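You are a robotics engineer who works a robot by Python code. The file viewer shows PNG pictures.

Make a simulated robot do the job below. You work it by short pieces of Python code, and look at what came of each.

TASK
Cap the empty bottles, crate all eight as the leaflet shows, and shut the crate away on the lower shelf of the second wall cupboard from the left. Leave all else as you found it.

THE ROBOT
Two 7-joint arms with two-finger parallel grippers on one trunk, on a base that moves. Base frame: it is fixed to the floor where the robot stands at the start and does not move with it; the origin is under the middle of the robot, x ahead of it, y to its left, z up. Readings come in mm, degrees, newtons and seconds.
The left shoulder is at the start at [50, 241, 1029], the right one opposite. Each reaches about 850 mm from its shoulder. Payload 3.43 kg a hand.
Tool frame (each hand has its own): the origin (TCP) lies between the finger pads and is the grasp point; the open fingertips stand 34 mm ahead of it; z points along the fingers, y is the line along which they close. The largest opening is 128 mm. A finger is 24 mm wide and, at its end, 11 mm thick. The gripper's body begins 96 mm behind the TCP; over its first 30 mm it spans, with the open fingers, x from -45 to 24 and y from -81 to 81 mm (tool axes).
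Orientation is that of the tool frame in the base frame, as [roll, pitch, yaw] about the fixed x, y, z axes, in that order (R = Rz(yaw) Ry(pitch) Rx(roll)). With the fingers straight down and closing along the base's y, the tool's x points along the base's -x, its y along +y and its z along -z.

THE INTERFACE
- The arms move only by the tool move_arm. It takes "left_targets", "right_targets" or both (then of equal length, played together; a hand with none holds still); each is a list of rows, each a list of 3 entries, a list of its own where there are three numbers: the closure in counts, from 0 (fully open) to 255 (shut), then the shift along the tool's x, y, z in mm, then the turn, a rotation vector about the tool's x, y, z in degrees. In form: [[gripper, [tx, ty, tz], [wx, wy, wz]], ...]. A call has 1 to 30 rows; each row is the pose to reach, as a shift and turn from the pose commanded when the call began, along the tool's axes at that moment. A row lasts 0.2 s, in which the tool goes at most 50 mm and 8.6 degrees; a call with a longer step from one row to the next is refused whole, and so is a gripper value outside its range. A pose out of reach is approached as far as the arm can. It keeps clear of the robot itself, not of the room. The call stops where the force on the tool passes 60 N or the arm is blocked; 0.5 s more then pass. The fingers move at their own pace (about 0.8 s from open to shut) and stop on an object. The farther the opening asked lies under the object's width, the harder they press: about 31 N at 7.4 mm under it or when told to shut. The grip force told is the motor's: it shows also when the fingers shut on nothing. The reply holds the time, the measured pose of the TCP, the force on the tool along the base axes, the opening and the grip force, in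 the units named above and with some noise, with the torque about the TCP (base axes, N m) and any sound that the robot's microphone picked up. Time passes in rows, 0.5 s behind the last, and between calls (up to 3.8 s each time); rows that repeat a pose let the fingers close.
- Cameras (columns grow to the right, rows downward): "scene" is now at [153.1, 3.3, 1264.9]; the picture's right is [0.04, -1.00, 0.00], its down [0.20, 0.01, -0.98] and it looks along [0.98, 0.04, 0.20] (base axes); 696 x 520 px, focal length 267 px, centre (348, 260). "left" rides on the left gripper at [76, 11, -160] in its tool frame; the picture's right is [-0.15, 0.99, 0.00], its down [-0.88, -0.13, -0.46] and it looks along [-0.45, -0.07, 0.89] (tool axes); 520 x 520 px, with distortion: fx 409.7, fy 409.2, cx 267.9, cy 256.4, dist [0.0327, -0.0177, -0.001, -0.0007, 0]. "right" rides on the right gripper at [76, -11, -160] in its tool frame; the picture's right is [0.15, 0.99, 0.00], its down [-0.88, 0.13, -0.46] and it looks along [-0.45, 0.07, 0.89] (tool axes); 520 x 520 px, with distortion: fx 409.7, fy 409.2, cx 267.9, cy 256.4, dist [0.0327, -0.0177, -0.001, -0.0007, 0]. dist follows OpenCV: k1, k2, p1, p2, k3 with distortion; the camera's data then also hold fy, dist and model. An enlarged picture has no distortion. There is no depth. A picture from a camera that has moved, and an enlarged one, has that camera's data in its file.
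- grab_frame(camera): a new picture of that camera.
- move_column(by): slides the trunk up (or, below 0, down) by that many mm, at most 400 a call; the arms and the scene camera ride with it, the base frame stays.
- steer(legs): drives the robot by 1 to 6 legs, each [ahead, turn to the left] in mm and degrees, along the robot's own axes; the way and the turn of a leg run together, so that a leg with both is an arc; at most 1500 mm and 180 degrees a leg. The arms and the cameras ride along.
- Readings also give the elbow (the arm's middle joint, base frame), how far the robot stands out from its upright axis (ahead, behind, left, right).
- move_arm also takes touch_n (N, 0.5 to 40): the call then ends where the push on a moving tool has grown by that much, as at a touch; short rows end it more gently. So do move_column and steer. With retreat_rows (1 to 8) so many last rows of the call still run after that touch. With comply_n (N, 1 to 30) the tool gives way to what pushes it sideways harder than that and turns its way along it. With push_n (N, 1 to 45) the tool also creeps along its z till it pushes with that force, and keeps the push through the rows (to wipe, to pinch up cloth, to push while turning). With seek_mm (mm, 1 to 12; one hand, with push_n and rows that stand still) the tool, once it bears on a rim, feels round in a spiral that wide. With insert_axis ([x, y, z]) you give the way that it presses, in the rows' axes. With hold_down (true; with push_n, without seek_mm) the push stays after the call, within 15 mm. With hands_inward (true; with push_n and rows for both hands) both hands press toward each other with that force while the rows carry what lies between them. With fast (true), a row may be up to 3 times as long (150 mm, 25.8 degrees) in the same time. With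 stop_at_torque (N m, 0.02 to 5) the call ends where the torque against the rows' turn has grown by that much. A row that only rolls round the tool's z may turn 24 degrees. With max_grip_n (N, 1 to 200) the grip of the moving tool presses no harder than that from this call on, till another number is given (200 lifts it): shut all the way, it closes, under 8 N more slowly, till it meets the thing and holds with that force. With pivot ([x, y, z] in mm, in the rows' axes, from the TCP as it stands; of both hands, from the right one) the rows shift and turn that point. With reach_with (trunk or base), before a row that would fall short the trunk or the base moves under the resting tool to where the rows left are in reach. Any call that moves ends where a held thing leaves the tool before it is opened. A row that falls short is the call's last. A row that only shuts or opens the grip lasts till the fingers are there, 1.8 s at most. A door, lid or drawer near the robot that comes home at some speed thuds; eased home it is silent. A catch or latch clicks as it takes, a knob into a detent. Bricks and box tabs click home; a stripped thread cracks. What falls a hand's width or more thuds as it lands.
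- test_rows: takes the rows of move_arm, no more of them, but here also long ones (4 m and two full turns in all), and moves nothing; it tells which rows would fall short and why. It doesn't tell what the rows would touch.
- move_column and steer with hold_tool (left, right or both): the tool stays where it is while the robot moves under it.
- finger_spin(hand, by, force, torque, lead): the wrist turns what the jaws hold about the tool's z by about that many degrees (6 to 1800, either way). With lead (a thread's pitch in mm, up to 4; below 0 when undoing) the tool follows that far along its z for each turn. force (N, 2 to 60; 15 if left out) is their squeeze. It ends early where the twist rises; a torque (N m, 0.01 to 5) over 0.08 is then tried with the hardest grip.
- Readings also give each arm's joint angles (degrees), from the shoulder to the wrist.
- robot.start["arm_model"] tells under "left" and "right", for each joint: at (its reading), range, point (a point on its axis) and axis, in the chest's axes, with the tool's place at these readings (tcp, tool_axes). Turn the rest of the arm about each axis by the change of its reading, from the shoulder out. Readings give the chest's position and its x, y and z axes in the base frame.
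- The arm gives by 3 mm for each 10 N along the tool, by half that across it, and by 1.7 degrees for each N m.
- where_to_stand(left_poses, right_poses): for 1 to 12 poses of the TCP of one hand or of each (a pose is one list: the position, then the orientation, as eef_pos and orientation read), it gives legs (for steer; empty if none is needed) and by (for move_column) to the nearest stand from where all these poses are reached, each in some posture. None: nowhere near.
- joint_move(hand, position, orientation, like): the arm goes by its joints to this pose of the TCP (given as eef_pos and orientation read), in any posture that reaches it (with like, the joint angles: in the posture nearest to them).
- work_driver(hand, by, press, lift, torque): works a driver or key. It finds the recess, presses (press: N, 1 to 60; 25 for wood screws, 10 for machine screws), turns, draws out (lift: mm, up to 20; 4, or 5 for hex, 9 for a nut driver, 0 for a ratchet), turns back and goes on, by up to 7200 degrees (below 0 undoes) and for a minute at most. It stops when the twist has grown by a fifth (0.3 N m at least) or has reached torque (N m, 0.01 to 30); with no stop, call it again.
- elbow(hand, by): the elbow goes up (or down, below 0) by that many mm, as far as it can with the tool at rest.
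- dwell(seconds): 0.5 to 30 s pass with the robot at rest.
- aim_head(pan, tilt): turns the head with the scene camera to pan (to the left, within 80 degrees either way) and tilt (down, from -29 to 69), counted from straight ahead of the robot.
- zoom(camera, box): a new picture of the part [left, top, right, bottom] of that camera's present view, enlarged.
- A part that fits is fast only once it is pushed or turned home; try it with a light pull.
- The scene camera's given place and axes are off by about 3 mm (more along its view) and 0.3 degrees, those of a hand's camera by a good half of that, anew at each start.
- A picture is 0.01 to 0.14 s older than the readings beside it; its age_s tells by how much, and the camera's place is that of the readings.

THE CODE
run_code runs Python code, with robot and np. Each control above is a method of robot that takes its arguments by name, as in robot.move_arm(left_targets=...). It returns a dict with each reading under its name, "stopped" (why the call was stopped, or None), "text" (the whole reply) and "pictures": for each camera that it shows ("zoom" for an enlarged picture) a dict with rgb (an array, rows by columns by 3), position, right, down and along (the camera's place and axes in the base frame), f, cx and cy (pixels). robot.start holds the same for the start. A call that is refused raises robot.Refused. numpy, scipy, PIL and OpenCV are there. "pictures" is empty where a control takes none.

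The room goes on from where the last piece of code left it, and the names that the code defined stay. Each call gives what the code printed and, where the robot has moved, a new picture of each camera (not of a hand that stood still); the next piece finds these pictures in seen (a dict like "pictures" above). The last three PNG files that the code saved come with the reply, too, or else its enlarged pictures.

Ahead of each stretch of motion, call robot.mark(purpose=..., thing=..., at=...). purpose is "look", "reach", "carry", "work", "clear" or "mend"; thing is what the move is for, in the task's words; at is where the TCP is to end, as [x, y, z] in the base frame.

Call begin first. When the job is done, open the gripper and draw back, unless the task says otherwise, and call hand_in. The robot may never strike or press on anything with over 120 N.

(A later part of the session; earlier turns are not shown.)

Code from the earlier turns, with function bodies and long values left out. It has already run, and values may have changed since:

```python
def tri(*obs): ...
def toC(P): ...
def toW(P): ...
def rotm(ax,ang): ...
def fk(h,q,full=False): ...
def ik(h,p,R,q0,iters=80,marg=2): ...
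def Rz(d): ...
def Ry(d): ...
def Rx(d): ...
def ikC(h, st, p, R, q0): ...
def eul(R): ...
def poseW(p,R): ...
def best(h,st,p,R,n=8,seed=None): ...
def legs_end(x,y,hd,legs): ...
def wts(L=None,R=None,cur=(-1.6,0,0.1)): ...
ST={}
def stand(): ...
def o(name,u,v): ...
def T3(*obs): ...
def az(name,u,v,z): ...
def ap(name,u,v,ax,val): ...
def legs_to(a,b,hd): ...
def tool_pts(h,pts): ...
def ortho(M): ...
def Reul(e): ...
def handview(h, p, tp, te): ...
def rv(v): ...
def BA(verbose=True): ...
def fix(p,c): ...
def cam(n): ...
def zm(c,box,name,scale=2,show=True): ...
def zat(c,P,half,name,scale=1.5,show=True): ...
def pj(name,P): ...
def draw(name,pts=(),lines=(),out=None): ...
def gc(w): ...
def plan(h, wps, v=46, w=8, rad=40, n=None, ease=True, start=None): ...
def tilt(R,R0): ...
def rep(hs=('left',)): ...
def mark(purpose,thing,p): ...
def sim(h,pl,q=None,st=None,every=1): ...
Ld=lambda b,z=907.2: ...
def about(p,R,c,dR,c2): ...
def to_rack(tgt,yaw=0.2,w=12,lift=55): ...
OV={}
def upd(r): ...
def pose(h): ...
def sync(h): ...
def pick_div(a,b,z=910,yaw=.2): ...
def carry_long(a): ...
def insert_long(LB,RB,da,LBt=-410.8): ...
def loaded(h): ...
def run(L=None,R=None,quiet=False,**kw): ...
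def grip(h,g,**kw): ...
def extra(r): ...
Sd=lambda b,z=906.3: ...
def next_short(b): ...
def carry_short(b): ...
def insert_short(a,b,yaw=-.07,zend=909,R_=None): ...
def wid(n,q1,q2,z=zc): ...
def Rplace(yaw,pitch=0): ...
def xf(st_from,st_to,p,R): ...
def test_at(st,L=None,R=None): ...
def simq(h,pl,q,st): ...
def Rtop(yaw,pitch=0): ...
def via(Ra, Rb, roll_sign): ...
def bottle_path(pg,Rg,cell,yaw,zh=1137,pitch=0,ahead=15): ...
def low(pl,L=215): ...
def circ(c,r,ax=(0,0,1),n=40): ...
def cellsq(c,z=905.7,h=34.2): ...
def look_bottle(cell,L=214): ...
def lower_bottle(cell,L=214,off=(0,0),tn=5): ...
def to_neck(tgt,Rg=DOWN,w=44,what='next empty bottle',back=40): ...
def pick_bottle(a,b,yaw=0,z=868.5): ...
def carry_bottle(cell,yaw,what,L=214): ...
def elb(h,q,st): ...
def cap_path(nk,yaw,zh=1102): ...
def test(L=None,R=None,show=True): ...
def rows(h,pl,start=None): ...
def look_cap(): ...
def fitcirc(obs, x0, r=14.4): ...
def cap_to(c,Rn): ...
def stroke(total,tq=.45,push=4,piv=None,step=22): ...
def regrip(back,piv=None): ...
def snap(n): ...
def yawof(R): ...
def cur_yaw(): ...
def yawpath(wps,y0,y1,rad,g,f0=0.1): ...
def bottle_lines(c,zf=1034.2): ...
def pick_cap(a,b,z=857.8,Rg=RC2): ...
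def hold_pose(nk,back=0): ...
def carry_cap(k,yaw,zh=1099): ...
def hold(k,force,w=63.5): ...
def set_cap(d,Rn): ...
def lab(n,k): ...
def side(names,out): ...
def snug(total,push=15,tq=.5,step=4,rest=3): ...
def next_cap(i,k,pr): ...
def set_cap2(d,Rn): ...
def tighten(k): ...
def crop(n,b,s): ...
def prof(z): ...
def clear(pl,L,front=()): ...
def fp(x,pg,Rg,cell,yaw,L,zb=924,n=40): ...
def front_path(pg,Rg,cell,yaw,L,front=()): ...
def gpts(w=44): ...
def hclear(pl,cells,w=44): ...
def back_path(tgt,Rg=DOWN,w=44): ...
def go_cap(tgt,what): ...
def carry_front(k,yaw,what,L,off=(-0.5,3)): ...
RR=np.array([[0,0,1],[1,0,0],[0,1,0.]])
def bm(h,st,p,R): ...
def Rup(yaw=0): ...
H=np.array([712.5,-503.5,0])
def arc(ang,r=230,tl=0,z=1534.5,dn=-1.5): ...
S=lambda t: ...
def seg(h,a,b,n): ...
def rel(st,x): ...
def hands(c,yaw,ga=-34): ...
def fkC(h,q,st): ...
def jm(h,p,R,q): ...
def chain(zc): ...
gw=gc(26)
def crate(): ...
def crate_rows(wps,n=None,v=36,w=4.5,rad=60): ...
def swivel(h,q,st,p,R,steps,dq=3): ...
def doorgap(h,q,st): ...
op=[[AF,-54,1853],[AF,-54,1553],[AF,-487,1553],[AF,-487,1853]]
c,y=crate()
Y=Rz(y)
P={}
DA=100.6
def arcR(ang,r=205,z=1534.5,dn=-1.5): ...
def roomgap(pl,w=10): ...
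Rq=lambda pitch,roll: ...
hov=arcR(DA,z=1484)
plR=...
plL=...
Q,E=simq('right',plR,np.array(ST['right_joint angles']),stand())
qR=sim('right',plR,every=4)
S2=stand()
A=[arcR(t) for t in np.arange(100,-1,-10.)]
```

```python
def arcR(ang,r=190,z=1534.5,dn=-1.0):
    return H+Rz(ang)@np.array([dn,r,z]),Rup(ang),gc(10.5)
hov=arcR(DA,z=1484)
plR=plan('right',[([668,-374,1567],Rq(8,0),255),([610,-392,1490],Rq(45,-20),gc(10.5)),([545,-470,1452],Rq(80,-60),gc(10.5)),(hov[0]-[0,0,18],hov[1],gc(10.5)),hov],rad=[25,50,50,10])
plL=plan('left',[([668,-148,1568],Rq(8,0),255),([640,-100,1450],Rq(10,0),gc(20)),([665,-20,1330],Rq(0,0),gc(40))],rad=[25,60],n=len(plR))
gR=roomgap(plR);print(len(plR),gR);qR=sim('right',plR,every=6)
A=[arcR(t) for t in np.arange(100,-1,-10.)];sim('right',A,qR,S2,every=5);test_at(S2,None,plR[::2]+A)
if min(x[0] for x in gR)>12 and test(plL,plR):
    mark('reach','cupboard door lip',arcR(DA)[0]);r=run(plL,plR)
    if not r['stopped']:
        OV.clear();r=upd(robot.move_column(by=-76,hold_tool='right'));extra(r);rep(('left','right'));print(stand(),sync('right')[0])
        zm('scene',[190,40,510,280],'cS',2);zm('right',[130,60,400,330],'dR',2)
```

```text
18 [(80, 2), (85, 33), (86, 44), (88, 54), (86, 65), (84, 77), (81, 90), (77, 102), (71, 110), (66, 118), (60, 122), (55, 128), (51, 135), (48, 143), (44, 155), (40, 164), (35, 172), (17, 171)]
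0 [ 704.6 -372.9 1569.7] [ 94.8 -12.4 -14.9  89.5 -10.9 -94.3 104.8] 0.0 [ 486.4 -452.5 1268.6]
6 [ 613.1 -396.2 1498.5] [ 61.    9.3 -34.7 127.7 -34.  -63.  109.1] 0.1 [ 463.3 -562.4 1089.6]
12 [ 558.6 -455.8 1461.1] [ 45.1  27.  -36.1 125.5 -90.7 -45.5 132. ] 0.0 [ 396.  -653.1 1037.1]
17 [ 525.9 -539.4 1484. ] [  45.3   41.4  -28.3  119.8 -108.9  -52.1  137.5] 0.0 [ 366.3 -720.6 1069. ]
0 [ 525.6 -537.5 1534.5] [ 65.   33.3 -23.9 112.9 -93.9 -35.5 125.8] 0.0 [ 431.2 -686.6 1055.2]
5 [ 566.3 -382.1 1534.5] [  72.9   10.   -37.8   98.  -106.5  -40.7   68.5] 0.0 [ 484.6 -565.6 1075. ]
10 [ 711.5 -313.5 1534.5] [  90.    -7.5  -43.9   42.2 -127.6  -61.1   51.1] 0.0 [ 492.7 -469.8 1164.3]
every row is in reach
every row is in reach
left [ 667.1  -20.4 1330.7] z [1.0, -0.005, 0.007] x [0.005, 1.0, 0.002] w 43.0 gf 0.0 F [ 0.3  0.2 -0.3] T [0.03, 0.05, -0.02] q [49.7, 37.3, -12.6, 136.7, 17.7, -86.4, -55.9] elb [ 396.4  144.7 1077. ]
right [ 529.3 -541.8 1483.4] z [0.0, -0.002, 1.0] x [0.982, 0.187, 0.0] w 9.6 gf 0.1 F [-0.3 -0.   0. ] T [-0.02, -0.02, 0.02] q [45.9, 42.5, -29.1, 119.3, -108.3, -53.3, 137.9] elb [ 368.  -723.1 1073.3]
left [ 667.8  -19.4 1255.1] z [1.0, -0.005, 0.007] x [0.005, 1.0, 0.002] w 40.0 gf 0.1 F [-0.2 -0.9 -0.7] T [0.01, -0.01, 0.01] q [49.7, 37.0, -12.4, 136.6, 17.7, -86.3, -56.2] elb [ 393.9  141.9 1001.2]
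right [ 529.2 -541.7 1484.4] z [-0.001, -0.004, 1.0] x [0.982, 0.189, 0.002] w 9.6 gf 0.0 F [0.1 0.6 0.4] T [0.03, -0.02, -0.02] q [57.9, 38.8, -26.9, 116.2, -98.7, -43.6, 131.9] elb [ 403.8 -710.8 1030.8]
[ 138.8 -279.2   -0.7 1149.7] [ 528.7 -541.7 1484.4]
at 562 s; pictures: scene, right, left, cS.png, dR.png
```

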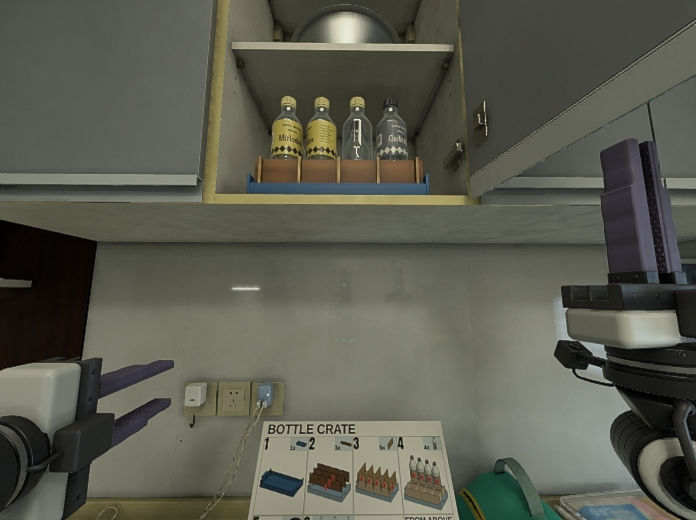

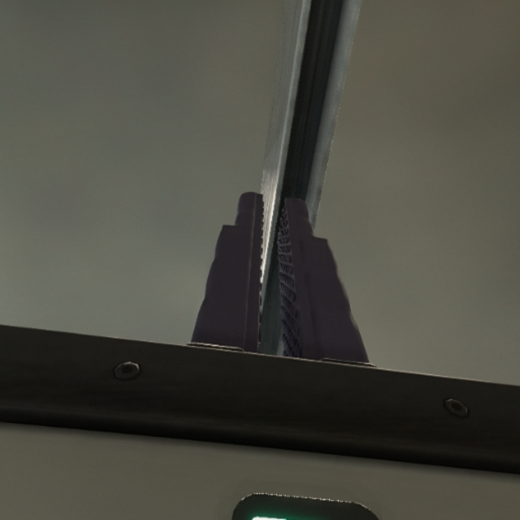

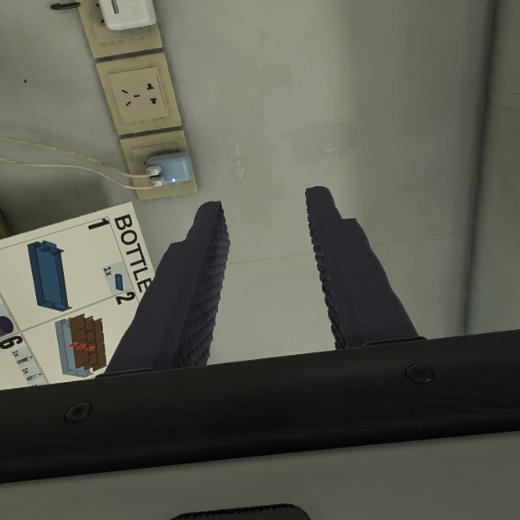

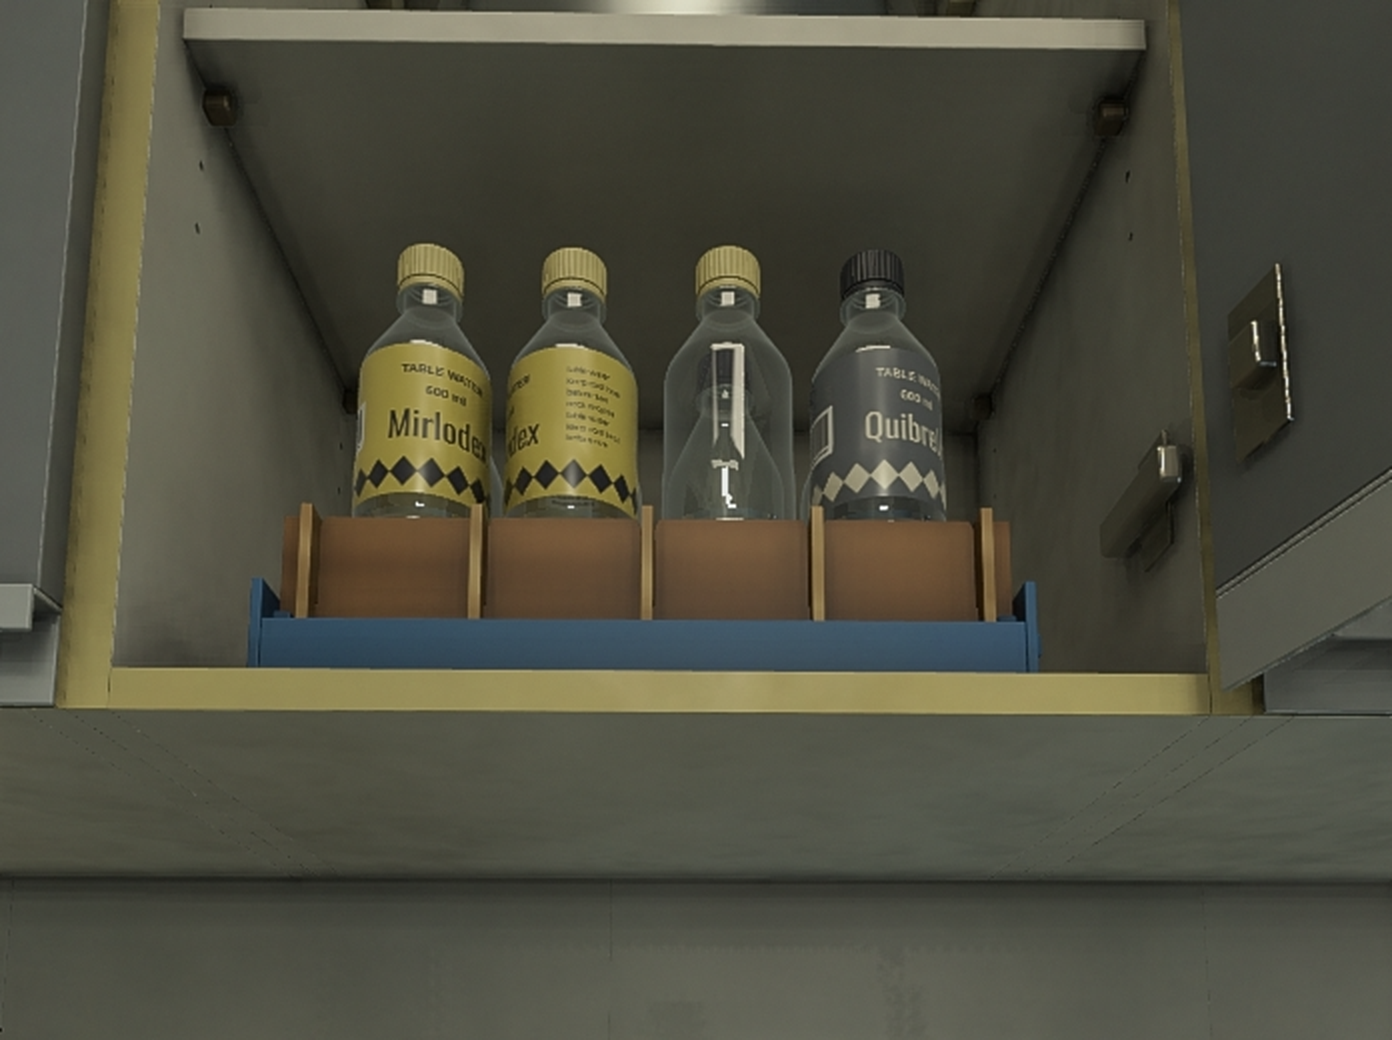

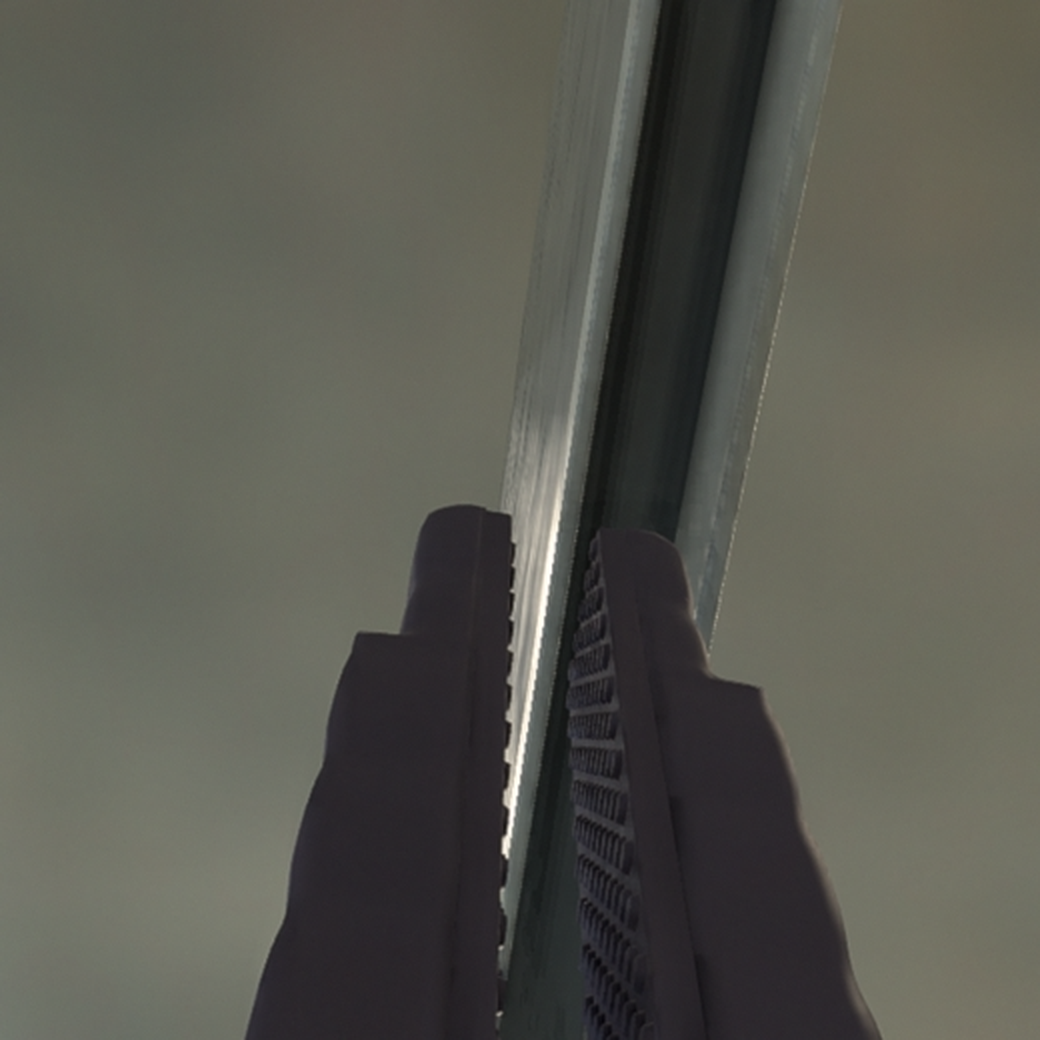

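```python
p,R=pose('right');T=lambda u,v,z:(R.T@(az('dR',u,v,z)-p)).round(1).tolist()
print('flange front',T(637,0,1558),T(557,500,1558),T(505,860,1558),'back',T(660,0,1558),T(578,520,1558))
print('plate front',T(812,0,1535.6),T(716,550,1535.6),'back',T(842,0,1535.6),T(712,650,1535.6))
print('tips',T(512,515,1518.4),T(420,520,1518.4),T(601,531,1518.4),T(680,555,1518.4),T(712,680,1476.4))
```

```text
flange front [71.7, 3.1, 73.5] [2.2, 3.3, 73.6] [-62.1, 4.4, 73.8] back [72.1, 6.2, 73.5] [-0.4, 7.0, 73.6]
plate front [75.2, 22.4, 51.0] [5.5, 24.9, 51.2] back [75.7, 25.9, 51.0] [-9.5, 27.4, 51.2]
tips [12.0, -4.6, 34.0] [9.6, -16.1, 34.1] [11.6, 6.9, 34.0] [9.9, 17.5, 34.0] [11.3, 17.0, -8.0]
at 562 s; pictures: none, as the robot has not moved
```

```python
p,R=sync('right');q=p+3.5*R[:,1];Rd=Rup(100.3)
r=run(R=plan('right',[([q[0],q[1],1494],Rd),([q[0],q[1],1534.5],Rd)],v=10,rad=3,ease=False),touch_n=4)
p,R=sync('right');print(p,Rz(-100.3)@(p-H));zm('right',[200,100,360,260],'dR',1.5)
```

```text
right [ 529.3 -537.8 1534.2] z [-0.001, 0.005, 1.0] x [0.985, 0.175, 0.0] w 9.6 gf 0.1 F [ 0.3 -0.4  0.5] T [0.02, -0.03, -0.01] q [66.0, 35.3, -26.0, 112.5, -93.2, -37.6, 126.5] elb [ 428.6 -695.2 1058.1]
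[ 528.9 -537.9 1534.2] [  -1.   186.8 1534.2]
at 565 s; pictures: scene, right, dR.png
```

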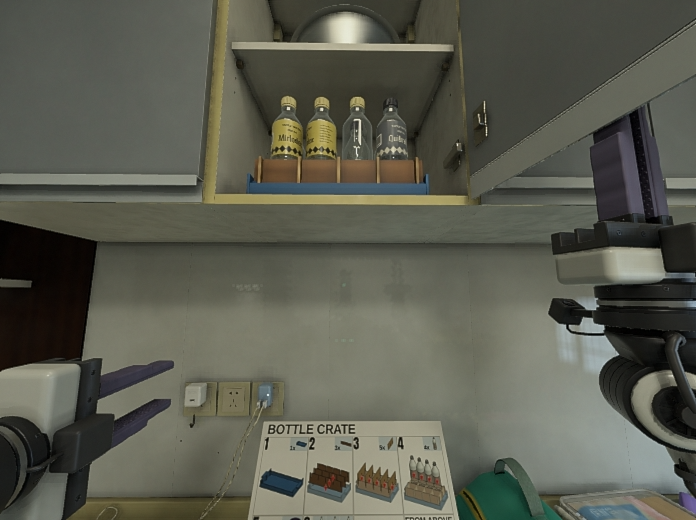

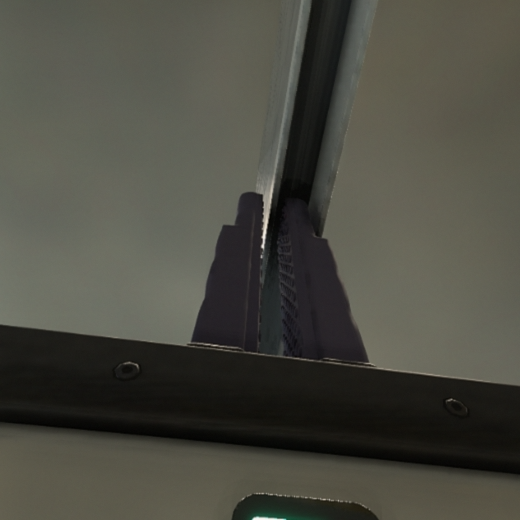

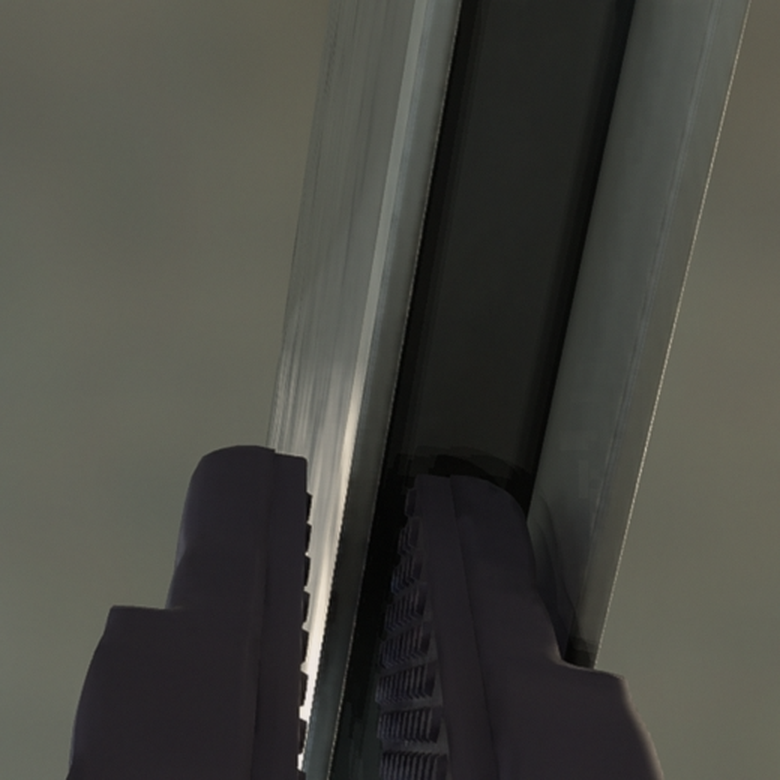

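```python
A=[arcR(t,187) for t in [97,92]+list(np.arange(86,19,-6.))+[15,11,8]]
B=[arcR(t,187) for t in (6.5,5,3.5,2.2,1,0,-0.8,-1.6)]
if test(None,A+B):
    mark('work','shut the cupboard door',arcR(0,187)[0]);r=run(R=A)
    if not r['stopped']:
        sync('right');r=run(R=B,touch_n=5);p,R=sync('right');print(p)
        zm('scene',[170,140,510,230],'dS',2);zm('right',[200,40,400,260],'dR',1.5)
```

```text
every row is in reach
right [ 689.  -319.9 1533. ] z [-0.002, 0.001, 1.0] x [0.134, -0.991, 0.002] w 10.0 gf 1.6 F [ 3.  -0.2  0.8] T [0.0, 0.04, -0.04] q [86.3, -2.6, -45.5, 55.6, -122.2, -57.2, 51.2] elb [ 501.7 -494.9 1146.7]
  >> heard: click
right [ 712.9 -314.6 1535.2] z [-0.003, 0.0, 1.0] x [-0.021, -1.0, 0.0] w 9.5 gf 0.1 F [-0.7 -0.2  0.7] T [0.0, -0.03, 0.02] q [90.9, -6.5, -46.5, 42.0, -124.8, -62.0, 49.4] elb [ 493.  -472.9 1168. ]
[ 712.9 -315.1 1535.5]
at 570 s; pictures: scene, right, dS.png, dR.png
```

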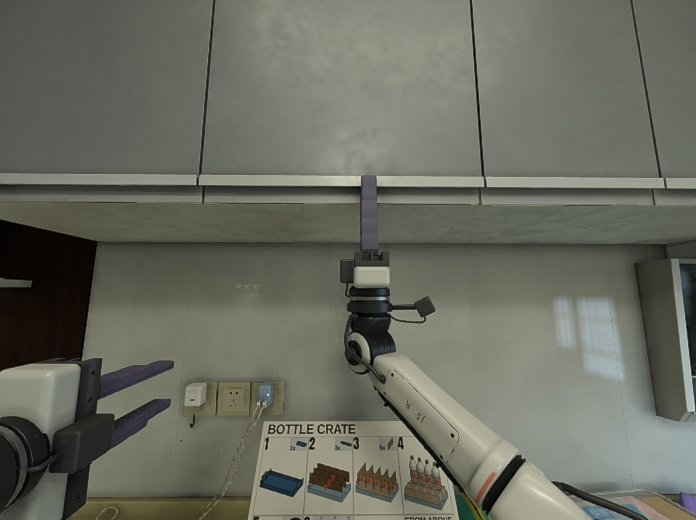

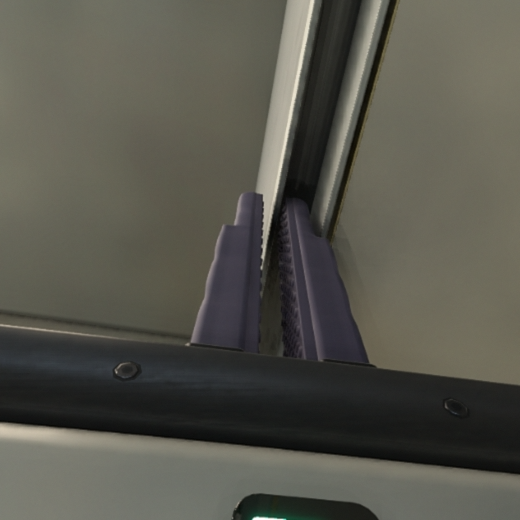

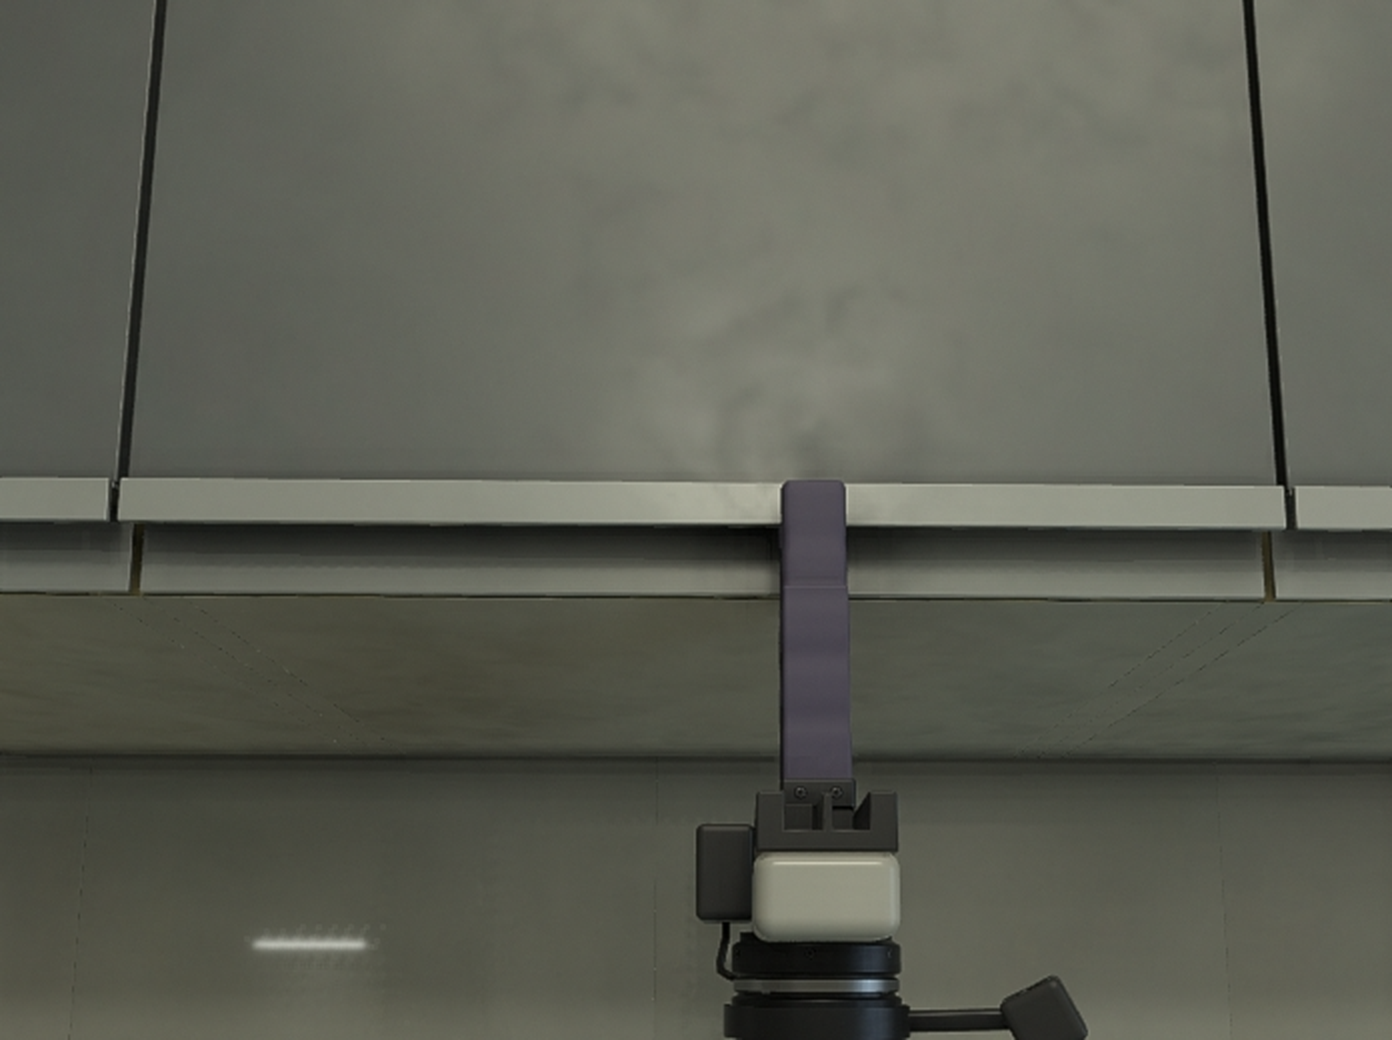

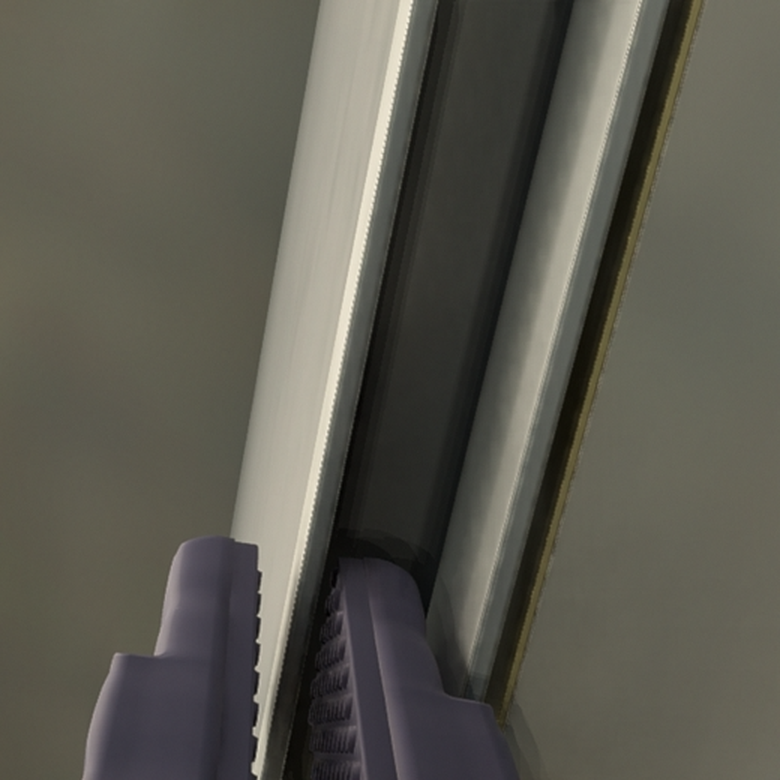

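```python
p,R=sync('right');g0=gc(10.5)
pl=plan('right',[(p+[-.3,0,-50],R,g0)],v=17,ease=False)
pl+=plan('right',[(p+[-10,-10,-90],R,g0),([620,-480,1350],Ry(35)@Rup(),gc(40))],start=pl[-1][:2],rad=25,ease=False)
if test(None,pl):
    mark('clear','cupboard door',[620,-480,1350]);r=run(R=pl)
    zm('scene',[170,140,510,230],'dS',1.5)
    mark('look','counter',[620,-480,1350]);r=upd(robot.aim_head(pan=0,tilt=18));extra(r);zm('scene',[0,0,696,520],'cb',2)
```

```text
every row is in reach
right [ 619.7 -480.  1351.9] z [0.579, -0.001, 0.815] x [-0.003, -1.0, 0.002] w 40.9 gf 0.0 F [ 0.3  0.1 -0.5] T [0.04, -0.0, -0.01] q [35.4, 21.3, -22.0, 129.2, -58.1, -33.0, -23.7] elb [ 372.  -626.6  922.4]
at 574 s; pictures: scene, right, dS.png, cb.png
```

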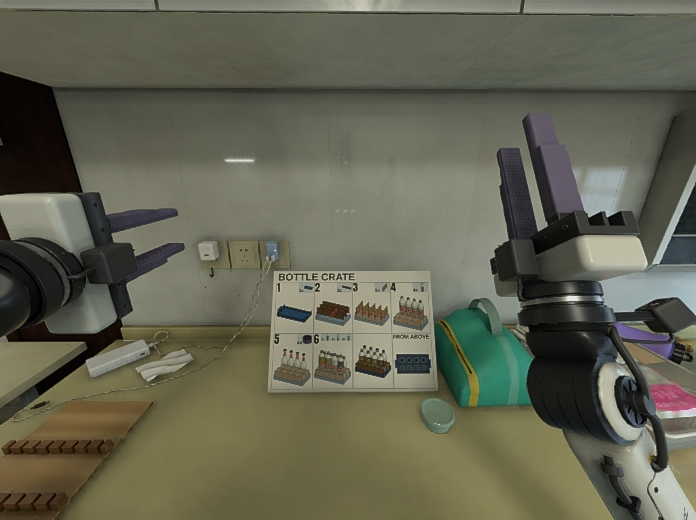

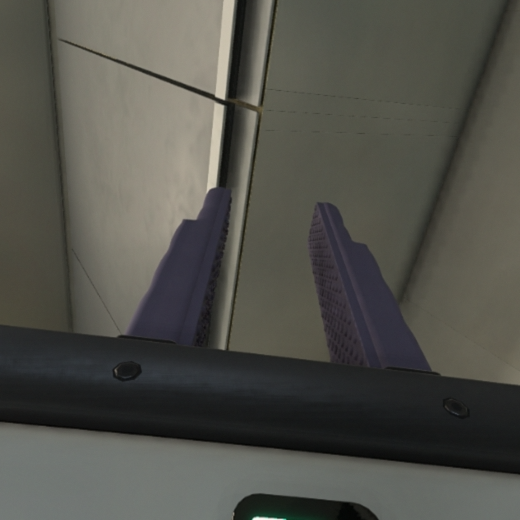

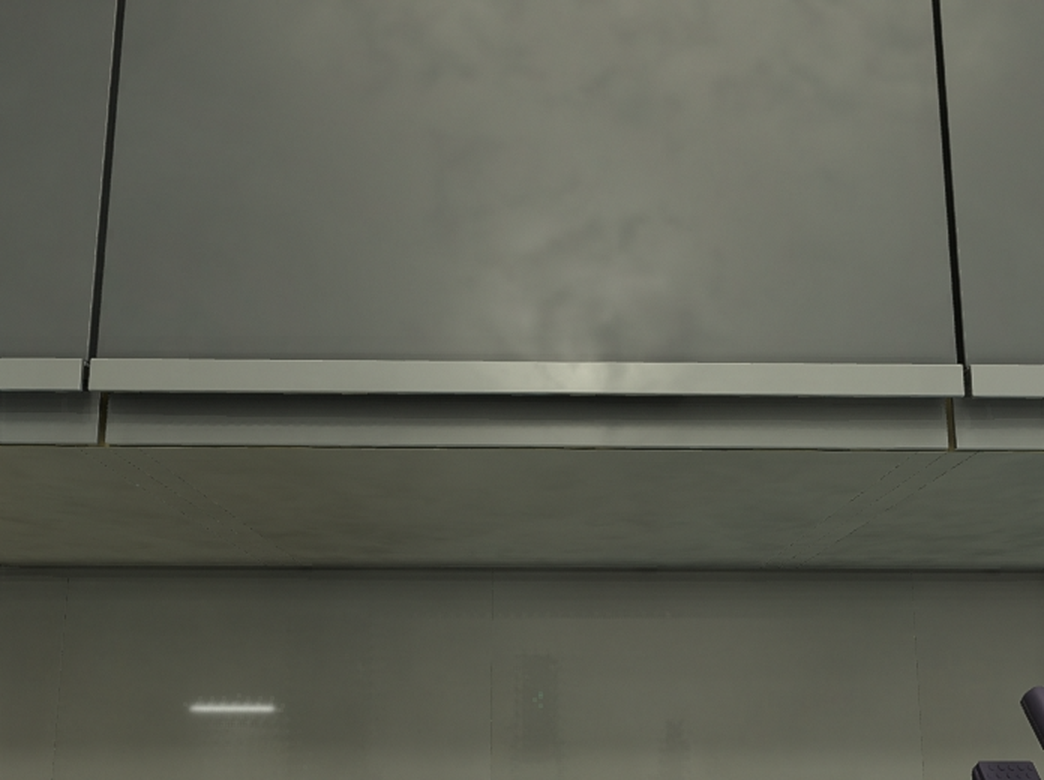

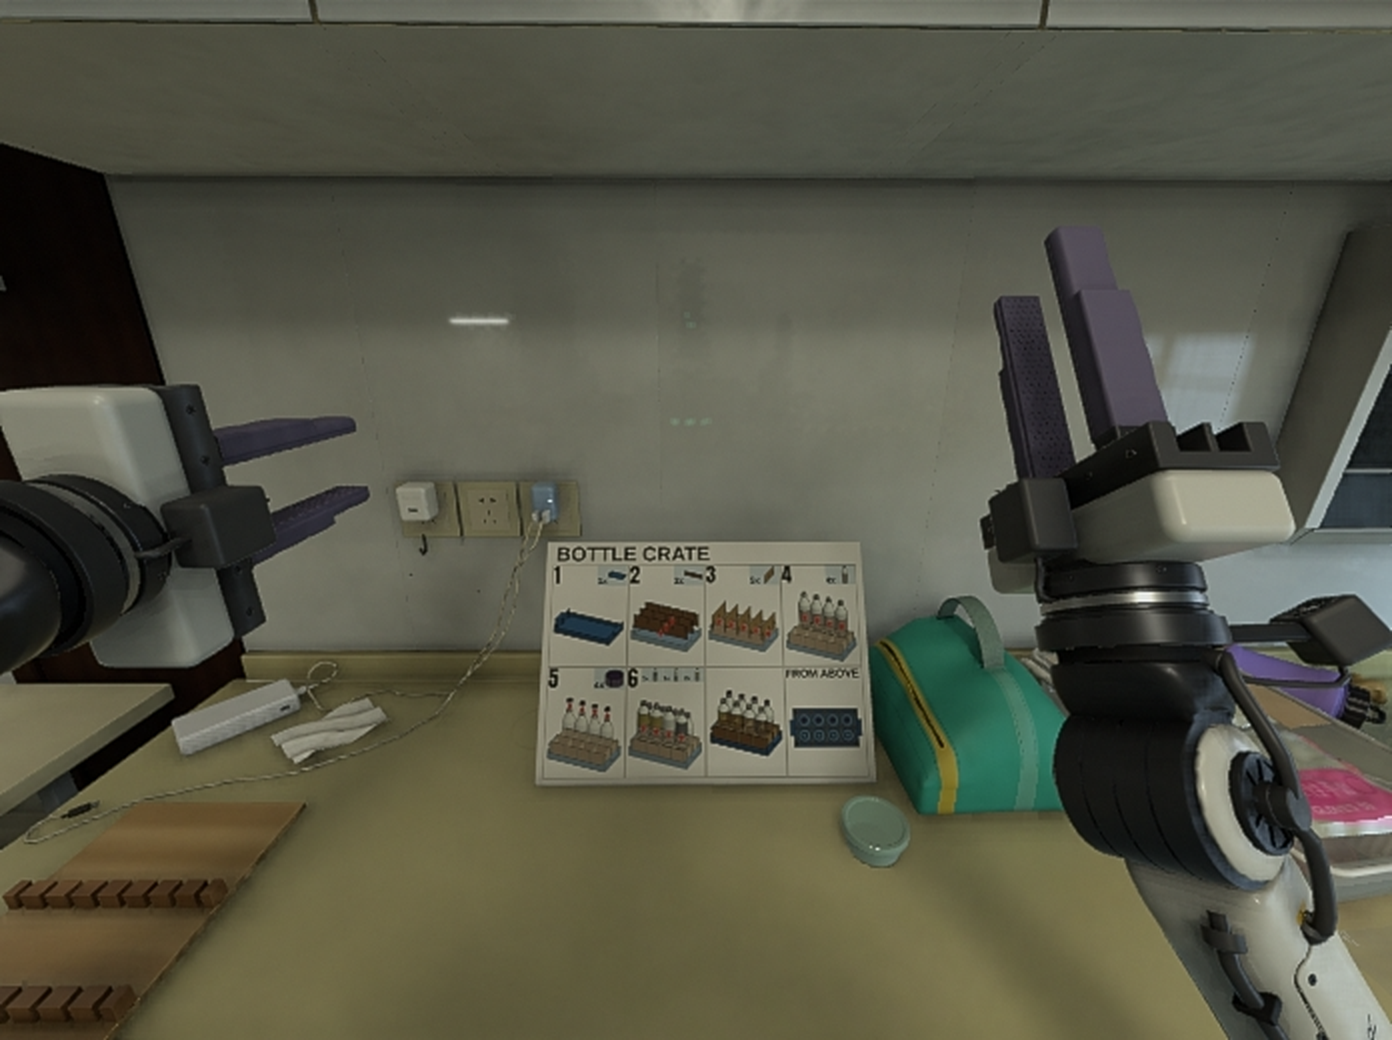

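Request:
hand_in()

```text
Handed in.
```

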